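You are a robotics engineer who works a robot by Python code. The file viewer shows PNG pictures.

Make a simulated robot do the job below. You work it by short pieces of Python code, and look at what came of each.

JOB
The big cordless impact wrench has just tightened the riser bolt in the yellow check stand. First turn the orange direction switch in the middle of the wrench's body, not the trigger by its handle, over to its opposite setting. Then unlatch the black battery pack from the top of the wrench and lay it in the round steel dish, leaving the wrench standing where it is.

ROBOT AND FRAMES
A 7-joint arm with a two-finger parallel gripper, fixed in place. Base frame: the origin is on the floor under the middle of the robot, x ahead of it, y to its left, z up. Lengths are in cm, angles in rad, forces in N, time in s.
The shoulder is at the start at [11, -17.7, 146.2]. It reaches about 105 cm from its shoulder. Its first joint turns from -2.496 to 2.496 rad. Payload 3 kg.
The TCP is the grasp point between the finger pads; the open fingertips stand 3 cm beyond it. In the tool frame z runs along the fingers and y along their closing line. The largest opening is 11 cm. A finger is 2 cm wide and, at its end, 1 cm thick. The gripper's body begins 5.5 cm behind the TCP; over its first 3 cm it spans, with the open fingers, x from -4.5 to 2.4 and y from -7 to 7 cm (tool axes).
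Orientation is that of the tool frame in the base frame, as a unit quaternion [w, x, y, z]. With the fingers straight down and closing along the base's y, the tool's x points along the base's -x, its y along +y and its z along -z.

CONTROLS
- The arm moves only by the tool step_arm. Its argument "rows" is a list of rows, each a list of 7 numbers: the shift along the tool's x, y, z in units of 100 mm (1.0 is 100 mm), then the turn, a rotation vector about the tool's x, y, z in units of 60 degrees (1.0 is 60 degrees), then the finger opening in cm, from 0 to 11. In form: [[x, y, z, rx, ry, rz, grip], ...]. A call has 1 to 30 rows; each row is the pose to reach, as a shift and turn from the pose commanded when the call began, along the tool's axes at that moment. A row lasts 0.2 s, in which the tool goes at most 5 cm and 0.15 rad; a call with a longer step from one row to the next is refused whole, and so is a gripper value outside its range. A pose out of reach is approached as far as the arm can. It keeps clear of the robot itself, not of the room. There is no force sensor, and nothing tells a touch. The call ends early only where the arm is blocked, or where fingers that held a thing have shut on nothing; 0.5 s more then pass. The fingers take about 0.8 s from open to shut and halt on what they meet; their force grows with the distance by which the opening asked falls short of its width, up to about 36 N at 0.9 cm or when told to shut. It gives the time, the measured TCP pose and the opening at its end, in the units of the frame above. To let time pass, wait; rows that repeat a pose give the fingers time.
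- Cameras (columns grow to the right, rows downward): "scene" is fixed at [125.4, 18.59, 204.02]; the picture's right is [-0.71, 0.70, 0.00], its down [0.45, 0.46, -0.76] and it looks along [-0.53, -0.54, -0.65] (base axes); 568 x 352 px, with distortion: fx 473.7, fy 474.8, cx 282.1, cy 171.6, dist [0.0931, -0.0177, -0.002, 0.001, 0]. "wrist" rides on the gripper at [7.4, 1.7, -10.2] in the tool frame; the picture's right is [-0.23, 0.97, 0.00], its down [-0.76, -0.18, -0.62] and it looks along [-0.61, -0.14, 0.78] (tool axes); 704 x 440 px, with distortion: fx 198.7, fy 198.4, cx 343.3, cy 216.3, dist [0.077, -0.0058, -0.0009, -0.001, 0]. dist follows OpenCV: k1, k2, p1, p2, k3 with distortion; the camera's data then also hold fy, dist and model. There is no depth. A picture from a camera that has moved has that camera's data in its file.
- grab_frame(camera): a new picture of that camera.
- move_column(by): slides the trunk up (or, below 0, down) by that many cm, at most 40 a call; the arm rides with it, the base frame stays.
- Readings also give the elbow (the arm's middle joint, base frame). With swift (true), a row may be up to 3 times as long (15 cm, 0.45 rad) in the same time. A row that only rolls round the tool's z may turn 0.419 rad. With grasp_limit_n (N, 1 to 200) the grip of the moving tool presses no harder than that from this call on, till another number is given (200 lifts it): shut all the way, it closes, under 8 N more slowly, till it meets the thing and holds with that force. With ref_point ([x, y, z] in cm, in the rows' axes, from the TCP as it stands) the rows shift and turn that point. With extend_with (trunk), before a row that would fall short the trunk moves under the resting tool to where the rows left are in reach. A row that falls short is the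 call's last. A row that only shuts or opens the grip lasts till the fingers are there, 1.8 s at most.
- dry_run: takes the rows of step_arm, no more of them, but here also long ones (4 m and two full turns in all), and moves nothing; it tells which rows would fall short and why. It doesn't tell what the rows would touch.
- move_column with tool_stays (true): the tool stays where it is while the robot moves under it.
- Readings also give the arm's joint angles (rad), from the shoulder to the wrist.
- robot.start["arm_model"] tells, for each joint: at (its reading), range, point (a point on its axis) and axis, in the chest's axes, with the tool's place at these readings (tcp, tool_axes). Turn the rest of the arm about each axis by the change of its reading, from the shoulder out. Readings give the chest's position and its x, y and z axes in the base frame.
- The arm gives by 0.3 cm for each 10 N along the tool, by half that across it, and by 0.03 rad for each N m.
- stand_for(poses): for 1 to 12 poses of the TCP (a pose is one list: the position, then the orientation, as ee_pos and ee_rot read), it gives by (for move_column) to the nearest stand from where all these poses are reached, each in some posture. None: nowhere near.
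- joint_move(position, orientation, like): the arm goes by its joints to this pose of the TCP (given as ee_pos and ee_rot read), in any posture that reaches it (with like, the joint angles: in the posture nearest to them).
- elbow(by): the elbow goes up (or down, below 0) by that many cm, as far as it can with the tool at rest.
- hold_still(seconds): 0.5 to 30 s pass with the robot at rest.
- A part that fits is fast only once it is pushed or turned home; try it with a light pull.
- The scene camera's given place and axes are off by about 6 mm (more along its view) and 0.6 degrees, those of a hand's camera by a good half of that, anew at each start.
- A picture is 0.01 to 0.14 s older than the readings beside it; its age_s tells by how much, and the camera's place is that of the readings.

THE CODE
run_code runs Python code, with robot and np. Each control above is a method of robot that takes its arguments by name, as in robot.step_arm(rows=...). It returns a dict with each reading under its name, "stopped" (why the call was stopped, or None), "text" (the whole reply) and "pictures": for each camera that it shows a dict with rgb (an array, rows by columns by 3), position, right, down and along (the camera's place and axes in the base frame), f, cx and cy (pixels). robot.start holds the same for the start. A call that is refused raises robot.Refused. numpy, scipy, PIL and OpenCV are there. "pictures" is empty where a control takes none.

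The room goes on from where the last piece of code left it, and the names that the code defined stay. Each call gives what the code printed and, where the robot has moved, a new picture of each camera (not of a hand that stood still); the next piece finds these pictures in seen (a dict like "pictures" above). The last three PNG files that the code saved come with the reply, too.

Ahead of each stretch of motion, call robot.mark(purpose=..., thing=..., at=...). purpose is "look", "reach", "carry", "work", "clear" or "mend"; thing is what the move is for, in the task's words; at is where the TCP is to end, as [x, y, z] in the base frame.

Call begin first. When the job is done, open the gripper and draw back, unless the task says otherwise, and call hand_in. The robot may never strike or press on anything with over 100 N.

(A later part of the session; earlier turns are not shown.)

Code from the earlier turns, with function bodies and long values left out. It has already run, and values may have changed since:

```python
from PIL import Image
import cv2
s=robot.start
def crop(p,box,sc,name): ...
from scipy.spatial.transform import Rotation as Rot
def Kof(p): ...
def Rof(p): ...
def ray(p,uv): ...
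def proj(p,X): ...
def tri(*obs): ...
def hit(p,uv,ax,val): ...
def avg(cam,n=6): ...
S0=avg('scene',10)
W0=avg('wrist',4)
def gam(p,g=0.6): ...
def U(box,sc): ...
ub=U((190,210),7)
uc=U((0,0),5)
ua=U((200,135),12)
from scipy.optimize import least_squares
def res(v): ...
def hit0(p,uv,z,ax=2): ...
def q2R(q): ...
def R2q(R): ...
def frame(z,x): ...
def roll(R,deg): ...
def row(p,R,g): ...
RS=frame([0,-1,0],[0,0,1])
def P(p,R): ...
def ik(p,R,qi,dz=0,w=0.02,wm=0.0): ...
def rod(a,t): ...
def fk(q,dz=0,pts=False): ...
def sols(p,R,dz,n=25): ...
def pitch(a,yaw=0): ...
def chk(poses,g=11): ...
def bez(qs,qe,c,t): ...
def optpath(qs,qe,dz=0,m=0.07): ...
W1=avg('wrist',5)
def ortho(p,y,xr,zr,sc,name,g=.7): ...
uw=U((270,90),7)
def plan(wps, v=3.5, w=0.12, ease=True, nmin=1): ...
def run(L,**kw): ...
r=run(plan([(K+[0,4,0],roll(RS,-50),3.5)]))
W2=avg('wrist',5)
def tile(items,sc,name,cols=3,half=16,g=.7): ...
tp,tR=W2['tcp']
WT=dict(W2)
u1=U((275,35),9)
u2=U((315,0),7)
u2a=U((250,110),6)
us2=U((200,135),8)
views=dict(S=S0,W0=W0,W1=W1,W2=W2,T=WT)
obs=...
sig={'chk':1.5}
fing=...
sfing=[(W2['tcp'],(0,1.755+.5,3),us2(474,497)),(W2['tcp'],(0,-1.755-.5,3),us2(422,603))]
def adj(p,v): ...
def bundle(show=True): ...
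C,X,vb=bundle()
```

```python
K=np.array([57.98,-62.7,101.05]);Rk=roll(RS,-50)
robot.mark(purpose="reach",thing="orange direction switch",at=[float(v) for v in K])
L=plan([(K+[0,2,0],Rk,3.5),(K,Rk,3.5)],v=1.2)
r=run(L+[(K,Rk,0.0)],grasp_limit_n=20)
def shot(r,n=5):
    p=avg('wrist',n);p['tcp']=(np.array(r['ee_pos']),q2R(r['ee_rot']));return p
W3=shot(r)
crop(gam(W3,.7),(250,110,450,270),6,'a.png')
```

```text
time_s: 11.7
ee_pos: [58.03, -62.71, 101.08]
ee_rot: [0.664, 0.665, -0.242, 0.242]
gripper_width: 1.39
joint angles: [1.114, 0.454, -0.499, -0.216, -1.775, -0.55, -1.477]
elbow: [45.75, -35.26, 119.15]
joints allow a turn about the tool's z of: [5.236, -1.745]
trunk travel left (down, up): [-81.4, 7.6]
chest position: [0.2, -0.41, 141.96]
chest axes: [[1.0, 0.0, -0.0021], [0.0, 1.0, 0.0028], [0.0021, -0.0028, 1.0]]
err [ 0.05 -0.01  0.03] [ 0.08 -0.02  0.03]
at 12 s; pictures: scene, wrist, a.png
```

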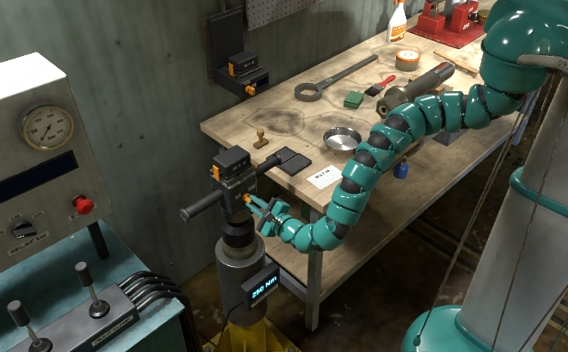

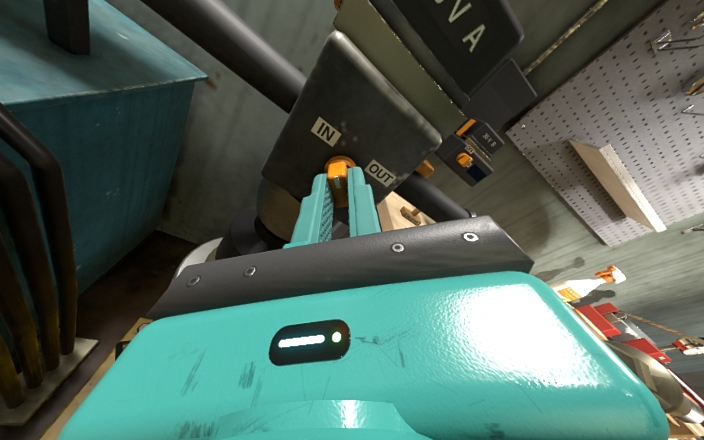

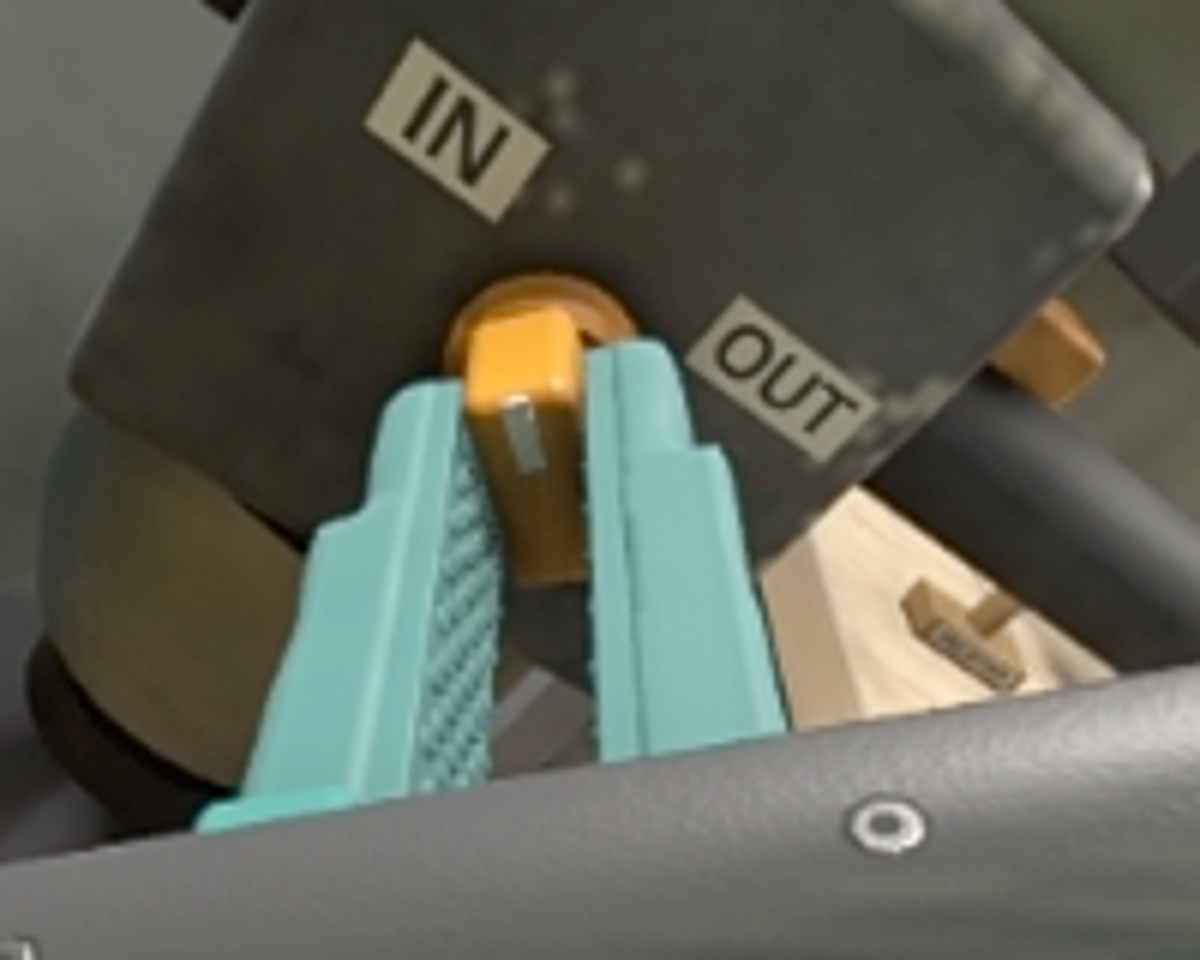

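```python
views['W3']=W3
for n,uv in dict(IN=(456,130),OUT=(779,377),OUTtl=(739,294),OUTbl=(686,358),sp1=(631,173),sp2=(559,199),sp3=(561,84),dot=(523,436)).items(): obs[n]['W3']=u2a(*uv)
C,X,vb=bundle(False)
for n in('IN','OUT','dot','kc','batL','batR'): print(n,X[n])
t=W3['tcp'];print(t[1].inv().apply(X['dot']-t[0]),t[1].inv().apply(X['kc']-t[0]))
ortho(C['W3'],X['IN'][1],(65,51),(112,94),55,'a.png',.6)
```

```text
rms 0.47773432695305756 1.9961828090133338 w [ 0.38  0.41 -0.22] [0.08 0.16 0.05] s [0.02 0.02 0.12] [-0.09 -0.14  0.21] [0.99 2.97 0.05]
[[ 0.   -0.    0.    0.02  0.03 -0.  ]
 [-0.04 -0.   -0.01  0.03 -0.05 -0.04]
 [ 0.02  0.02  0.02 -0.05 -0.01  0.03]
 [ 0.02  0.03 -0.01 -0.04  0.02  0.01]]
IN [ 60.67 -67.72 102.78]
OUT [ 55.03 -67.91 102.72]
dot [ 58.61 -64.12 101.5 ]
kc [ 58.01 -64.04 101.04]
batL [ 62.9  -69.51 110.5 ]
batR [ 53.11 -69.4  110.49]
[ 0.71 -0.05  1.4 ] [-0.04 -0.01  1.33]
at 12 s; pictures: a.png
```

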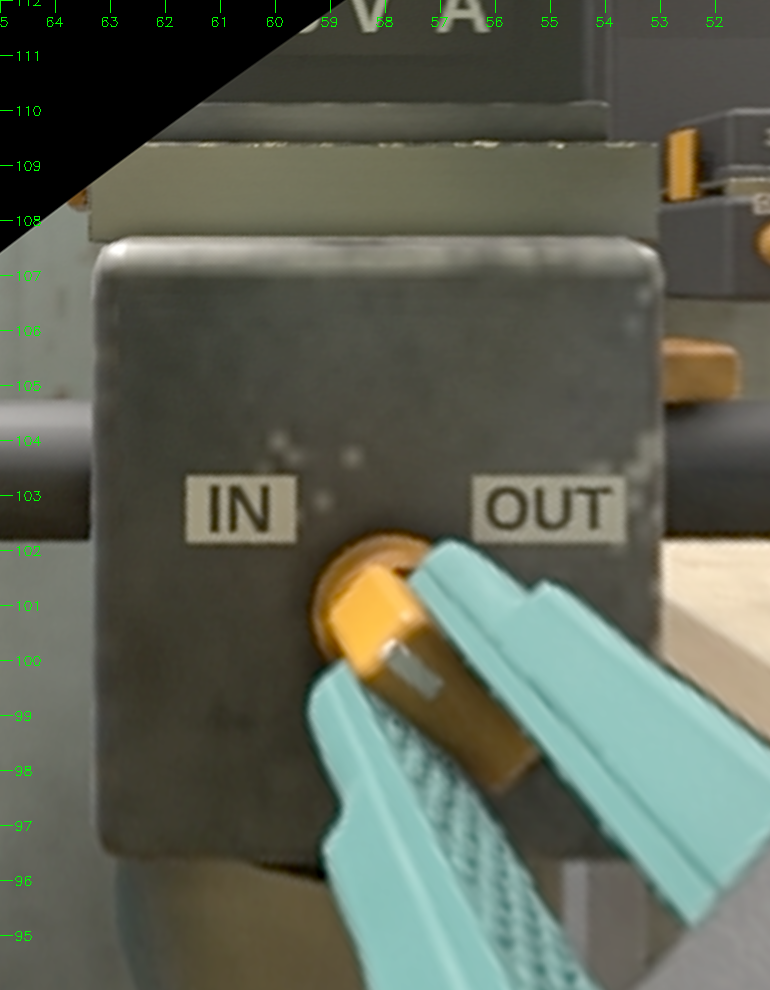

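```python
robot.mark(purpose="work",thing="orange direction switch",at=[float(v) for v in K])
r=run(plan([(K,roll(RS,50),0.0)],w=0.16))
W4=shot(r)
crop(gam(W4,.7),(250,110,450,270),6,'a.png')
ortho(adj(W4,vb[:6]),X['IN'][1],(65,51),(112,94),55,'b.png',.6)
```

```text
time_s: 14.9
ee_pos: [57.98, -62.73, 101.09]
ee_rot: [-0.243, -0.241, 0.667, -0.662]
gripper_width: 1.39
joint angles: [1.482, 0.278, -0.574, -0.091, -2.353, -0.536, -0.148]
elbow: [39.78, -34.58, 112.57]
joints allow a turn about the tool's z of: [3.491, -3.491]
trunk travel left (down, up): [-81.4, 7.6]
chest position: [0.16, -0.44, 142.13]
chest axes: [[1.0, -0.0002, -0.0017], [0.0002, 1.0, 0.0023], [0.0017, -0.0023, 1.0]]
err [ 0.   -0.03  0.04] [ 0.33  0.02 -0.29]
at 15 s; pictures: scene, wrist, a.png, b.png
```

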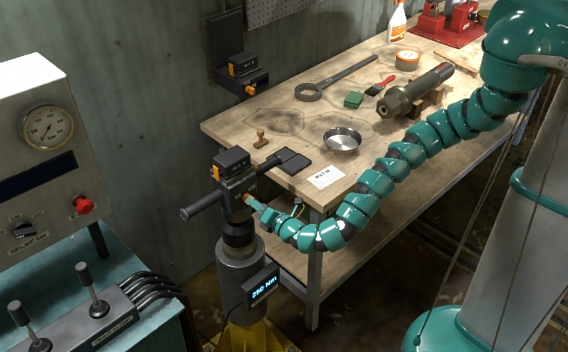

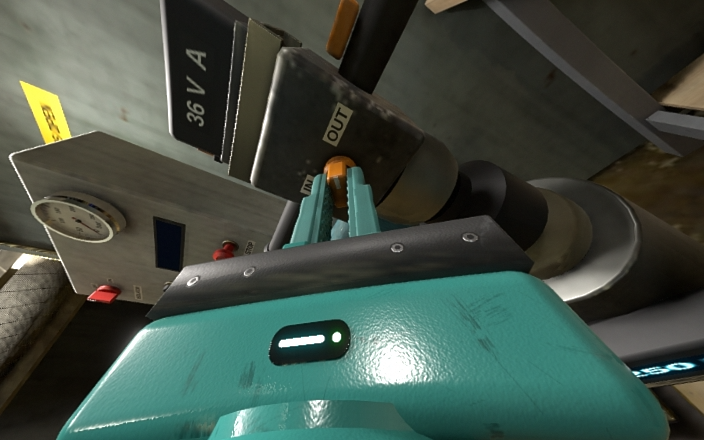

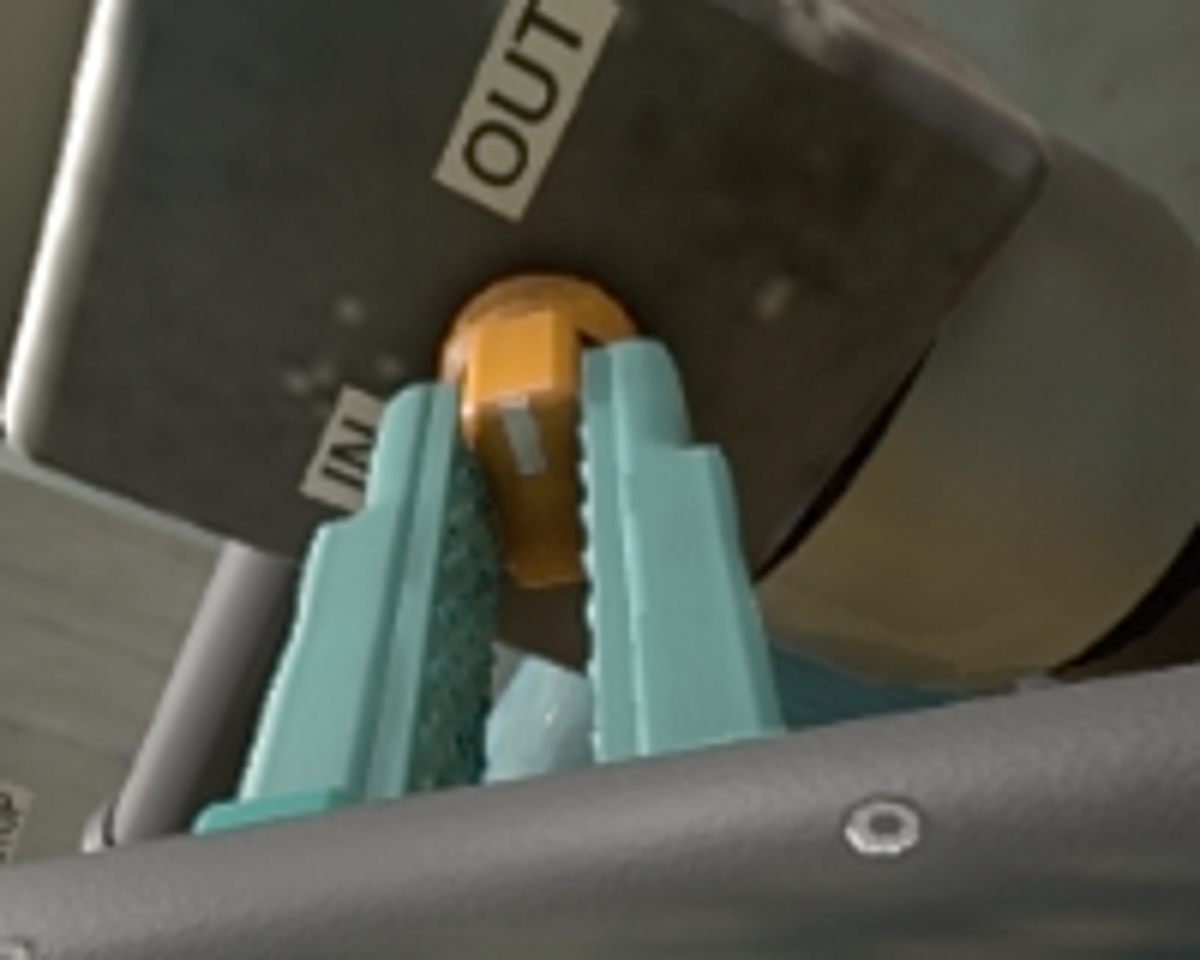

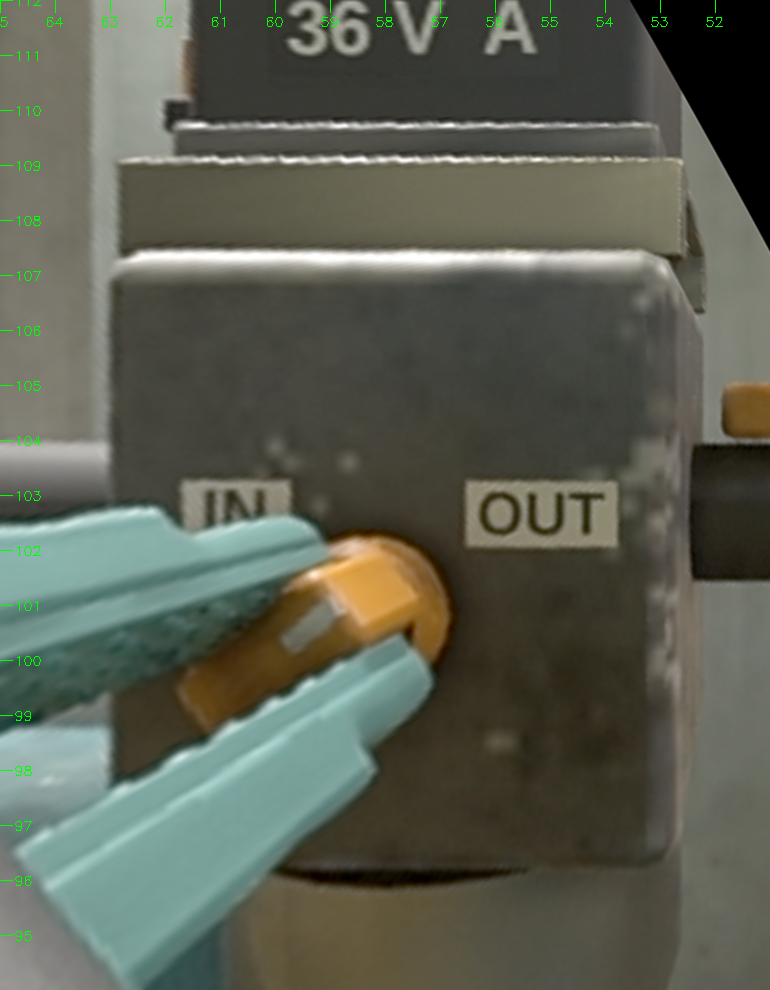

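```python
crop(gam(W4,.55),(150,0,310,190),6,'a.png')
back=[(K+[0,3.5,0],roll(RS,50))]
for a in (0,20,30,45,60):
    R=pitch(a);z=R.as_matrix()[:,2];B=np.array([58.6,-72.5,113.3])-z*2.2
    print(a,chk(back+[(B-z*8,R),(B,R),(B+[0,0,6],R),((30,-74,115),R),((-4,-78,100),R),((-4,-78,90),R)]))
```

```text
0 every row is in reach
20 every row is in reach
30 every row is in reach
45 would fall short: row 7 (row 7: joint 3, 7 at its end (1 is at the shoulder); short by 1.0 cm and 0.0 rad; another posture of the arm reaches the last pose; with extend_with the robot looks for a place from which the rows are in reach)
60 would fall short: row 6, 7 (row 6: joint 7 at its end (1 is at the shoulder); short by 1.4 cm and 0.0 rad; another posture of the arm reaches the last pose; with extend_with the robot looks for a place from which the rows are in reach)
at 15 s; pictures: scene, wrist, a.png
```

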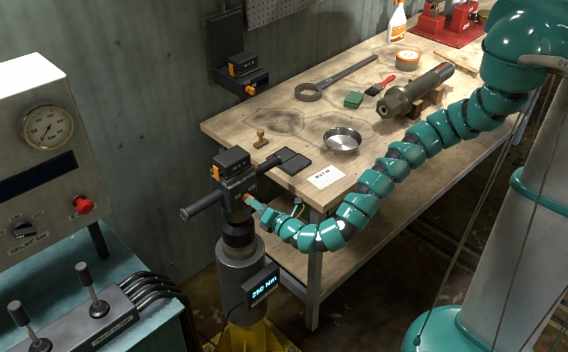

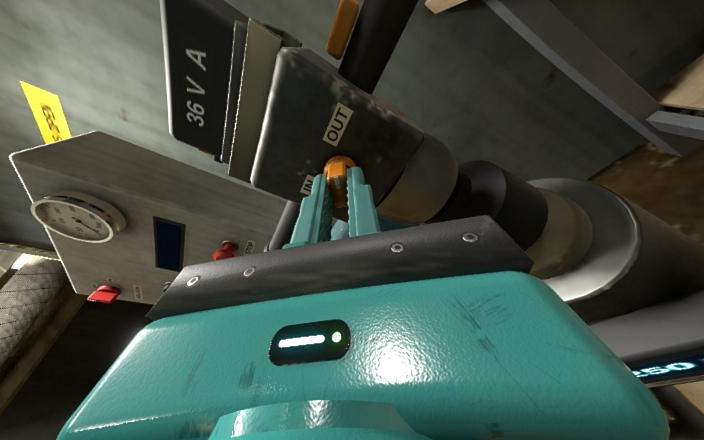

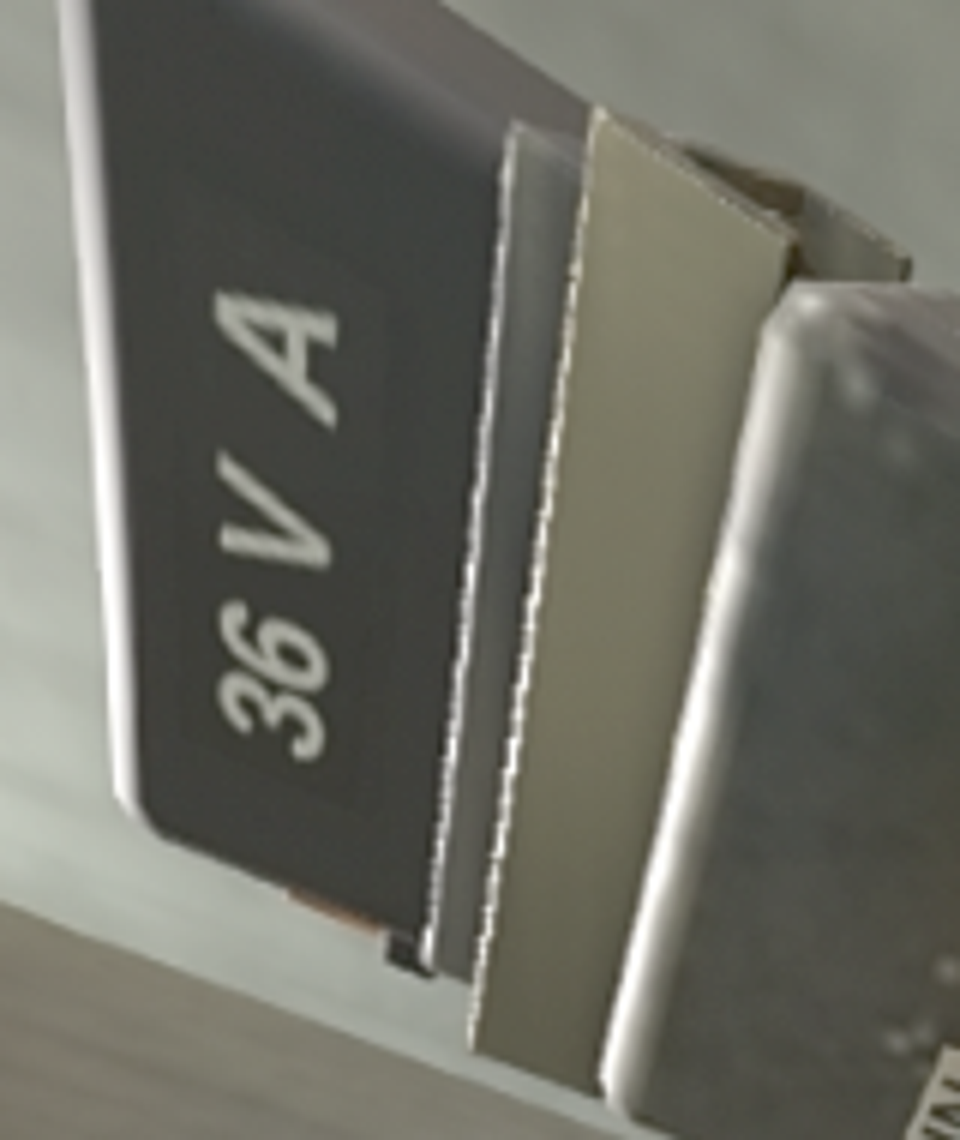

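```python
u4=U((150,0),6);views['W4']=W4
for n,uv in dict(OUTtl=(433,177),OUTbl=(520,223),sp1=(348,309),sp2=(390,367),sp3=(296,381),dot=(522,439)).items():
    if n!='dot': obs[n]['W4']=u2a(*uv)
for n,uv in dict(colTL=(470,1050),colTR=(595,103),colBR=(795,237),batL=(425,968),batR=(515,120),Vb=(331,554),At=(216,305),Abr=(337,312),Abl=(335,420),**{'6c':(294,655)}).items(): obs[n]['W4']=u4(*uv)
obs['ltop']=dict(S=ua(220,402),W1=u1(113,463),W4=u4(288,897));sig['ltop']=.7
obs['brT']=dict(W1=u1(150,608),W4=u4(385,962));obs['brB']=dict(W1=u1(165,660),W4=u4(425,980));sig['brT']=sig['brB']=.6
obs['lbot']=dict(S=ua(232,560),W2=u2(107,188));sig['lbot']=.7
C,X,vb=bundle()
crop(gam(W4,.5),(225,0,315,60),14,'a.png')
crop(gam(W1,.6),(435,0,555,70),10,'b.png')
crop(gam(W3,.5),(435,100,515,190),12,'c.png')
```

```text
rms 0.5462686129616139 2.139052912586479 w [ 0.4   0.4  -0.23] [0.1  0.07 0.01] s [0.03 0.18 0.27] [-0.03 -0.17  0.11] [1.   3.   0.06]
[[ 0.01 -0.    0.01  0.01  0.08  0.02]
 [-0.04  0.01 -0.   -0.01 -0.04 -0.06]
 [ 0.01  0.02  0.04 -0.06 -0.05 -0.01]
 [-0.    0.03 -0.01 -0.04 -0.01  0.01]
 [-0.02 -0.04 -0.04  0.1  -0.08  0.02]]
IN [ 60.71 -67.73 102.77] [0.04 0.19 0.07]
OUT [ 55.07 -67.94 102.7 ] [0.07 0.17 0.07]
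OUTtl [ 56.46 -67.75 103.35] [0.04 0.12 0.05]
OUTbl [ 56.46 -67.71 102.16] [0.04 0.13 0.05]
sp1 [ 58.64 -67.83 103.69] [0.04 0.13 0.05]
sp2 [ 59.17 -67.84 102.87] [0.04 0.13 0.05]
sp3 [ 59.98 -67.82 103.98] [0.04 0.13 0.05]
dot [ 58.64 -64.14 101.48] [0.05 0.17 0.08]
kc [ 58.04 -64.08 101.02] [0.06 0.21 0.11]
colTL [ 63.54 -68.81 109.52] [0.05 0.13 0.05]
colTR [ 52.58 -68.68 109.52] [0.05 0.13 0.05]
colBL [ 63.5  -68.62 107.67] [0.05 0.24 0.05]
colBR [ 52.57 -68.74 107.64] [0.05 0.14 0.05]
batL [ 62.94 -69.49 110.47] [0.05 0.13 0.05]
batR [ 53.14 -69.52 110.46] [0.05 0.13 0.06]
Vb [ 57.9  -69.35 111.85] [0.05 0.13 0.06]
At [ 56.07 -69.37 112.95] [0.05 0.13 0.06]
Abr [ 55.57 -69.45 111.9 ] [0.05 0.13 0.06]
Abl [ 56.5  -69.32 111.85] [0.05 0.13 0.06]
6c [ 59.28 -69.37 112.19] [0.05 0.13 0.06]
chk [  23.27 -104.16  108.73] [0.66 1.03 0.3 ]
d0 [ 65.96 -60.25  66.03] [0.24 0.48 0.69]
d1 [ 65.69 -63.92  65.85] [0.25 0.5  0.69]
d2 [ 50.55 -60.08  66.24] [0.38 0.58 0.84]
d3 [ 50.66 -63.14  66.43] [0.38 0.6  0.82]
d4 [ 65.68 -60.28  54.58] [0.28 0.53 0.86]
d5 [ 64.66 -60.06  56.65] [0.27 0.53 0.84]
d6 [ 51.77 -60.07  56.37] [0.39 0.62 1.01]
ltop [ 64.24 -71.83 113.3 ] [0.09 0.17 0.08]
brT [ 64.32 -71.25 111.66] [0.1  0.19 0.07]
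brB [ 64.31 -71.16 111.04] [0.1  0.19 0.07]
lbot [ 64.22 -71.63 108.61] [0.07 0.29 0.07]
at 15 s; pictures: a.png, b.png, c.png
```

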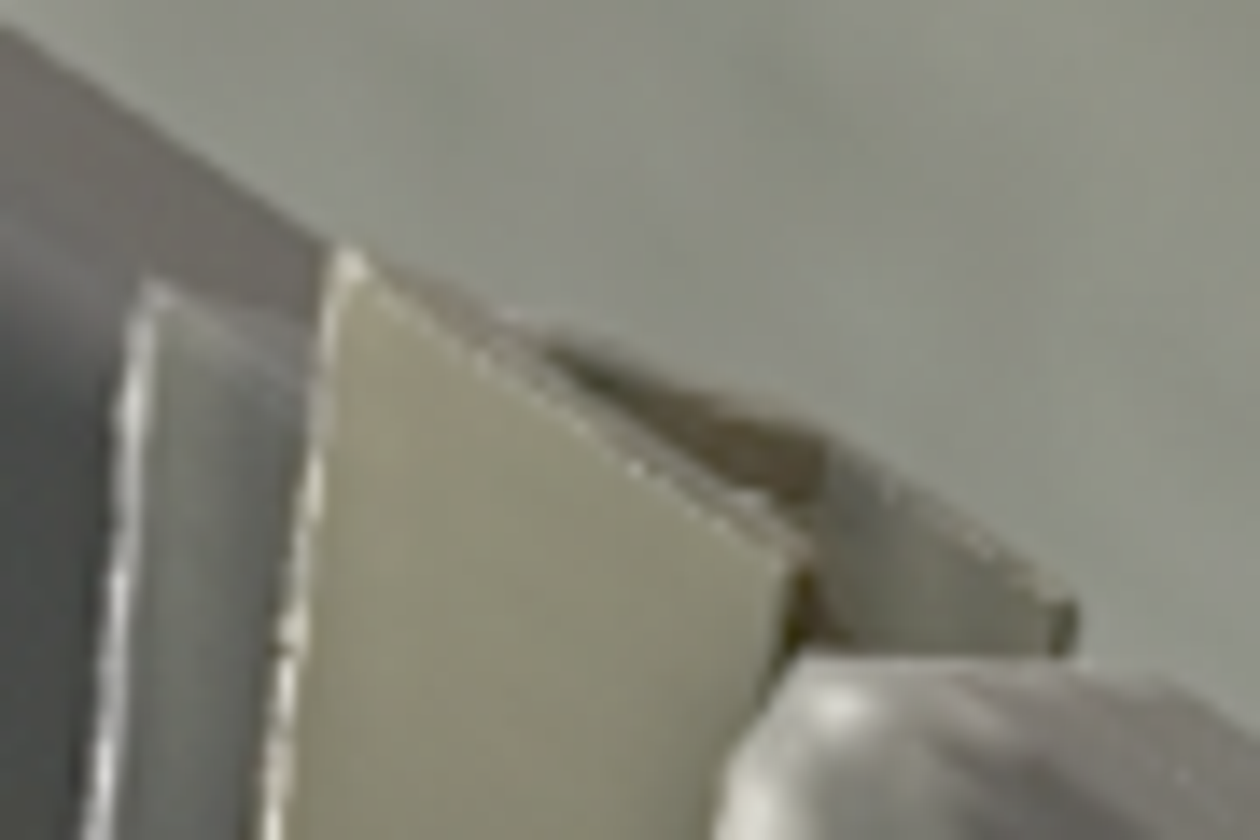

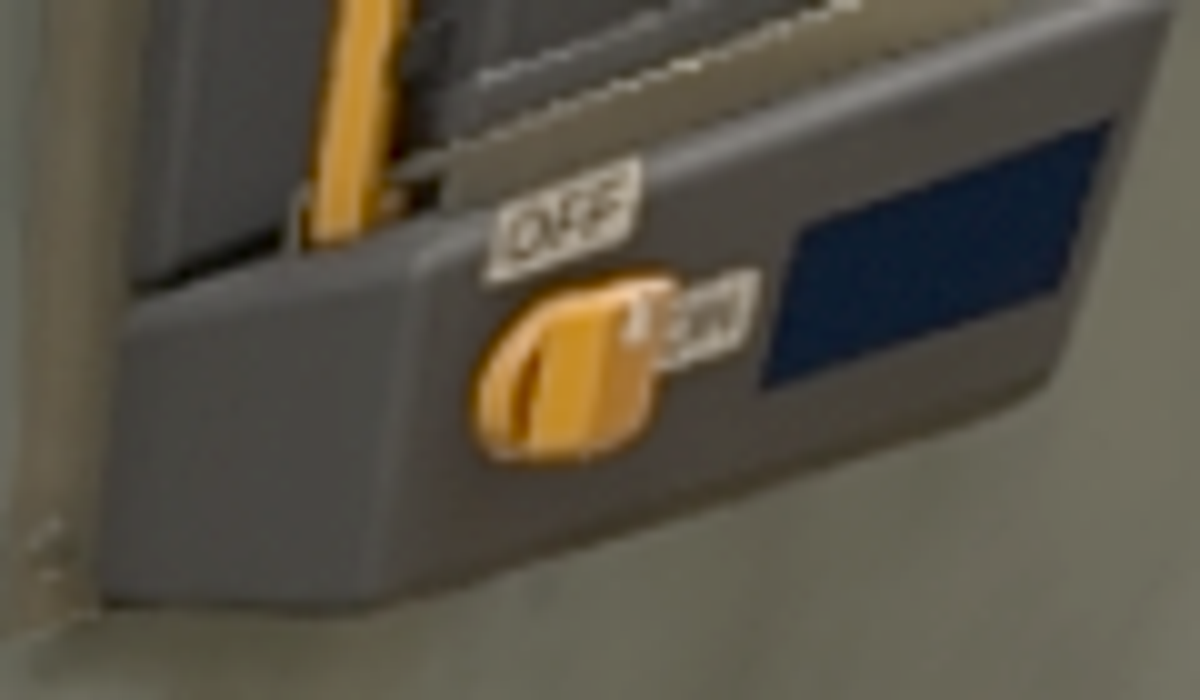

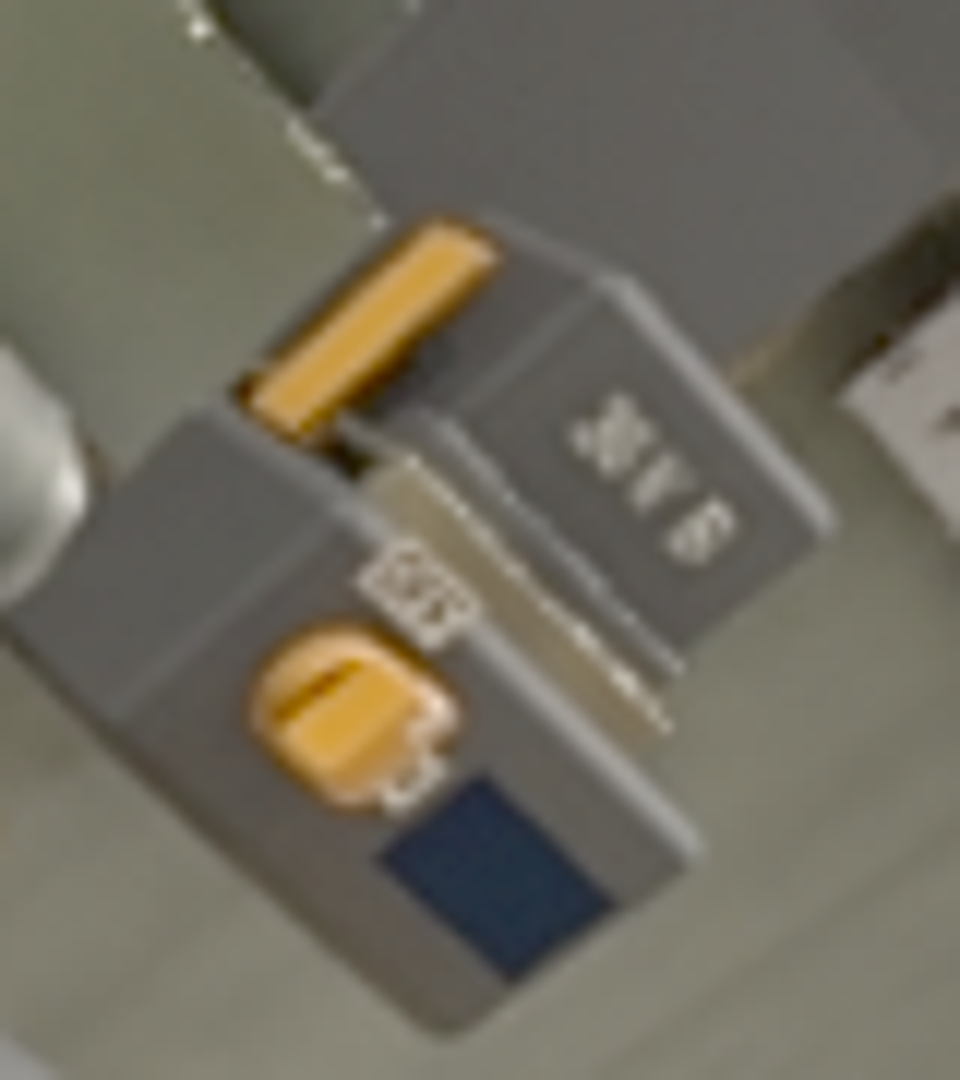

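```python
crop(gam(S0,.9),(265,115,375,215),11,'a.png')
crop(gam(W1,.9),(460,90,704,300),5,'b.png')
```

```text
at 15 s; pictures: a.png, b.png
```

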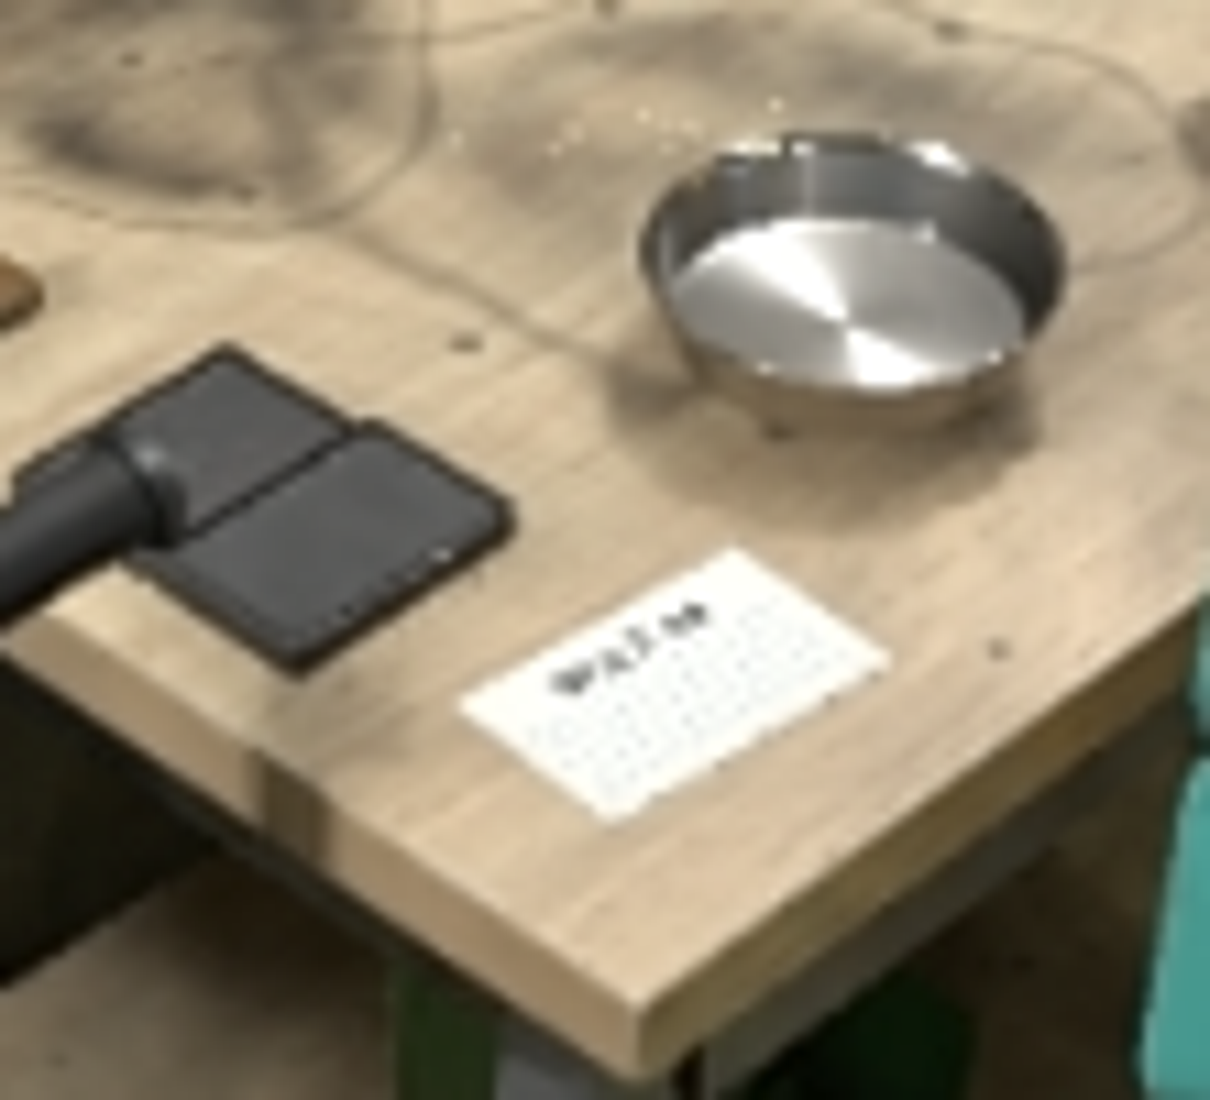

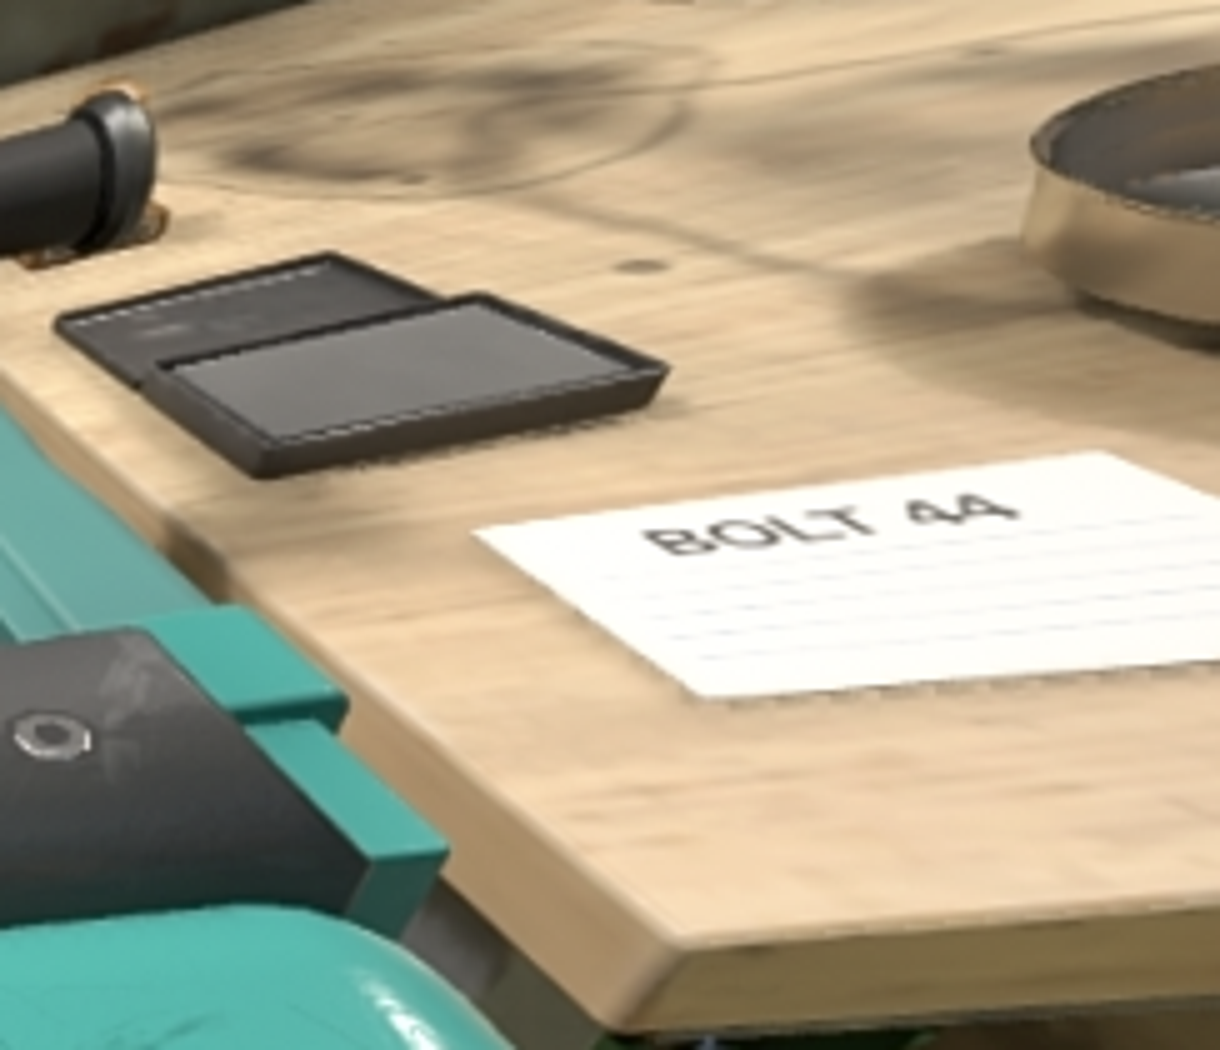

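```python
ud=U((265,115),11);ue=U((460,90),5)
for n,a,b in [('c1',(455,706),(468,532)),('c2',(736,546),(1103,451)),('c3',(611,825),(703,698)),('spot',(466,343),(641,266)),('tc',(640,1005),(680,945))]:
    obs[n]=dict(S=ud(*a),W1=ue(*b))
C,X,vb=bundle(False)
for n in('c1','c2','c3','spot','tc','ltop','batR'): print(n,X[n])
zt=np.mean([X[n][2] for n in('c1','c2','c3','spot')])
D=hit0(C['S'],ud(846,322),zt+.3);print(zt,D,[np.linalg.norm(hit0(C['S'],ud(*q),zt+.3)-D) for q in[(670,305),(840,220),(1026,325)]])
rim=[ud(*q) for q in[(642,250),(850,133),(1066,275),(860,392),(735,150),(965,165),(765,370),(995,357)]]
rr=least_squares(lambda v:[np.hypot(*(hit0(C['S'],q,v[0])[:2]-D[:2]))-v[1] for q in rim],[zt+4,8]);print(rr.x,rr.fun)
for a in (35,):
  for yaw in (0,-20,-40,20):
    R=pitch(a);z=R.as_matrix()[:,2];B=np.array([58.5,-72.7,112.6])-R.apply([-1,0,3]);R2=pitch(a,yaw);Dp=D+[0,0,5]-R2.apply([-1,0,3])
    print(a,yaw,chk(back+[(B-z*8,R),(B,R),(B+[0,0,5],R),((35,-72,117),pitch(a,yaw/2)),(Dp+[0,0,8],R2),(Dp,R2),(Dp+[0,8,12],R2)]))
```

```text
rms 0.546310101435446 2.3692859125753785 w [ 0.39  0.42 -0.31] [0.09 0.13 0.01] s [0.42 0.14 0.57] [-0.02 -0.36 -0.1 ] [1.   2.96 0.07]
[[ 0.   -0.    0.    0.03  0.03 -0.01]
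 [-0.06  0.01 -0.03 -0.   -0.01 -0.05]
 [ 0.    0.02  0.04 -0.07 -0.06 -0.01]
 [-0.01  0.03 -0.   -0.05 -0.02  0.01]
 [-0.01 -0.04 -0.04  0.11 -0.05  0.03]]
c1 [ 29.74 -67.77  90.71]
c2 [ 16.7  -67.09  90.42]
c3 [ 30.29 -60.46  90.69]
spot [ 14.94 -81.4   90.27]
tc [ 34.66 -55.03  89.38]
ltop [ 64.26 -71.86 113.33]
batR [ 53.11 -69.53 110.48]
90.52187170465837 [  4.88 -72.24  90.82] [np.float64(6.27858148395317), np.float64(6.152949070781347), np.float64(6.365203926715725)]
[93.65  7.43] [-0.03  0.19  0.01  0.26  0.07 -0.23 -0.06 -0.22]
35 0 would fall short: row 8 (row 8: joint 4 at its end (1 is at the shoulder); short by 7.8 cm and 0.0 rad; the last pose is in reach with the trunk moved by -35.0 cm; with extend_with the robot looks for a place from which the rows are in reach)
35 -20 would fall short: row 8 (row 8: joint 4, 7 at its end (1 is at the shoulder); short by 7.2 cm and 0.0 rad; the last pose is in reach with the trunk moved by -35.0 cm; with extend_with the robot looks for a place from which the rows are in reach)
35 -40 would fall short: row 8 (row 8: joint 4, 7 at its end (1 is at the shoulder); short by 1.0 cm and 0.0 rad; the last pose is in reach with the trunk moved by 5.0 cm; with extend_with the robot looks for a place from which the rows are in reach)
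35 20 would fall short: row 6, 7, 8 (row 6: joint 3, 7 at its end (1 is at the shoulder); short by 1.1 cm and 0.017 rad; the last pose is in reach with the trunk moved by 5.0 cm; with extend_with the robot looks for a place from which the rows are in reach)
at 15 s; pictures: scene, wrist
```

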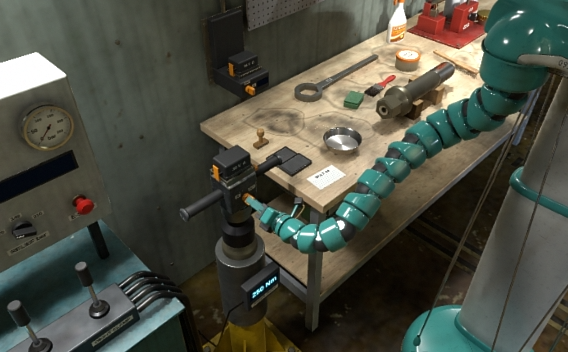

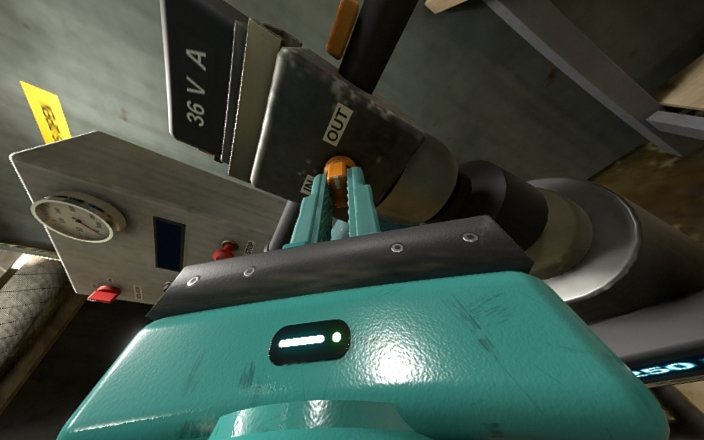

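```python
for a in (35,45,55,65):
  for yaw in (0,-20,-40):
    R=pitch(a);z=R.as_matrix()[:,2];B=np.array([58.5,-72.7,112.6])-R.apply([-1,0,3]);R2=pitch(a,yaw);Dp=D+[0,0,5]-R2.apply([-1,0,3])
    print(a,yaw,chk(back+[((58.3,-60,111),roll(pitch(a/2),25)),(B-z*6,R),(B,R),(B+[0,0,5],R),((35,-74,117),pitch(a,yaw/2)),(Dp+[0,0,8],R2),(Dp,R2),(Dp+[0,0,12],R2)])[:130])
```

```text
35 0 every row is in reach
35 -20 every row is in reach
35 -40 every row is in reach
45 0 every row is in reach
45 -20 every row is in reach
45 -40 every row is in reach
55 0 every row is in reach
55 -20 would fall short: row 7, 8, 9 (row 7: joint 3, 7 at its end (1 is at the shoulder); short by 28.4 cm and 0.157 rad; another postur
55 -40 every row is in reach
65 0 would fall short: row 6, 7, 8, 9 (row 6: joint 3, 6, 7 at its end (1 is at the shoulder); short by 2.2 cm and 0.0 rad; another pos
65 -20 would fall short: row 7, 8, 9 (row 7: joint 3, 7 at its end (1 is at the shoulder); short by 26.2 cm and 0.157 rad; another postur
65 -40 would fall short: row 9 (row 9: joint 6, 7 at its end (1 is at the shoulder); short by 3.0 cm and 0.0 rad; another posture of the
at 15 s; pictures: scene, wrist
```

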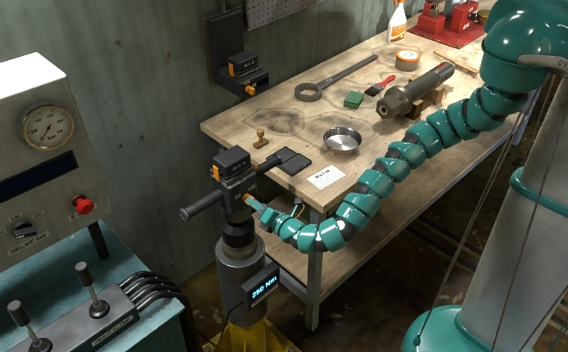

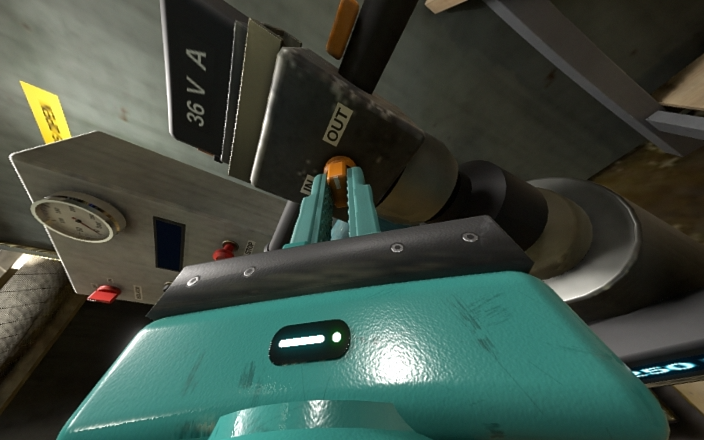

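```python
def RB(th): return Rot.from_euler('y',th,degrees=True)*pitch(40)
def at(c,th,g=11): return (np.array(c)-RB(th).apply([-1,-g/2,3]),RB(th))
pre=at((64.6,-71.0,115.5),10);Rk2=roll(RS,50)
robot.mark(purpose="clear",thing="orange direction switch",at=[float(v) for v in K+[0,3.2,0]])
r=run([(K,Rk2,3.5),(K+[0,1,0],Rk2,3.5),(K+[0,3.2,0],Rk2,3.5)])
L=plan([((58.5,-60,110),roll(pitch(18),25),8),((59.2,-64,117),Rot.from_euler('y',3,degrees=True)*pitch(34),11),(pre[0],pre[1],11)])
t=robot.dry_run(rows=[row(*x) for x in L])['text'];print(t,len(L),pre[0])
if t.startswith('every'):
    robot.mark(purpose="reach",thing="black battery pack",at=[58.4,-71,115.3])
    r=run(L);W5=shot(r);S5=avg('scene',6)
    crop(gam(W5,.6),(240,110,460,270),6,'a.png');crop(gam(S5,.7),(200,115,320,235),8,'b.png')
```

```text
time_s: 16.6
ee_pos: [57.99, -59.57, 100.98]
ee_rot: [-0.242, -0.243, 0.666, -0.662]
gripper_width: 3.49
joint angles: [1.531, 0.267, -0.616, -0.113, -2.37, -0.565, -0.143]
elbow: [39.31, -33.01, 113.0]
joints allow a turn about the tool's z of: [3.491, -3.491]
trunk travel left (down, up): [-81.4, 7.6]
chest position: [0.21, -0.33, 142.0]
chest axes: [[1.0, 0.0, -0.0016], [0.0, 1.0, 0.0024], [0.0016, -0.0024, 1.0]]
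err [ 0.01 -0.07 -0.07] [ 0.33  0.13 -0.03]
every row is in reach 13 [ 59.65 -69.34 119.11]
time_s: 21.0
ee_pos: [59.58, -69.38, 119.01]
ee_rot: [0.352, 0.666, -0.611, 0.242]
gripper_width: 10.79
joint angles: [1.154, 0.368, -0.492, 0.209, -1.278, -0.56, -2.389]
elbow: [45.61, -38.63, 126.76]
joints allow a turn about the tool's z of: [5.411, -0.873]
trunk travel left (down, up): [-81.4, 7.6]
chest position: [0.34, -0.36, 142.22]
chest axes: [[1.0, 0.0, -0.0018], [0.0, 1.0, 0.0027], [0.0018, -0.0027, 1.0]]
err [-0.07 -0.04 -0.1 ] [ 0.13 -0.02  0.26]
at 21 s; pictures: scene, wrist, a.png, b.png
```

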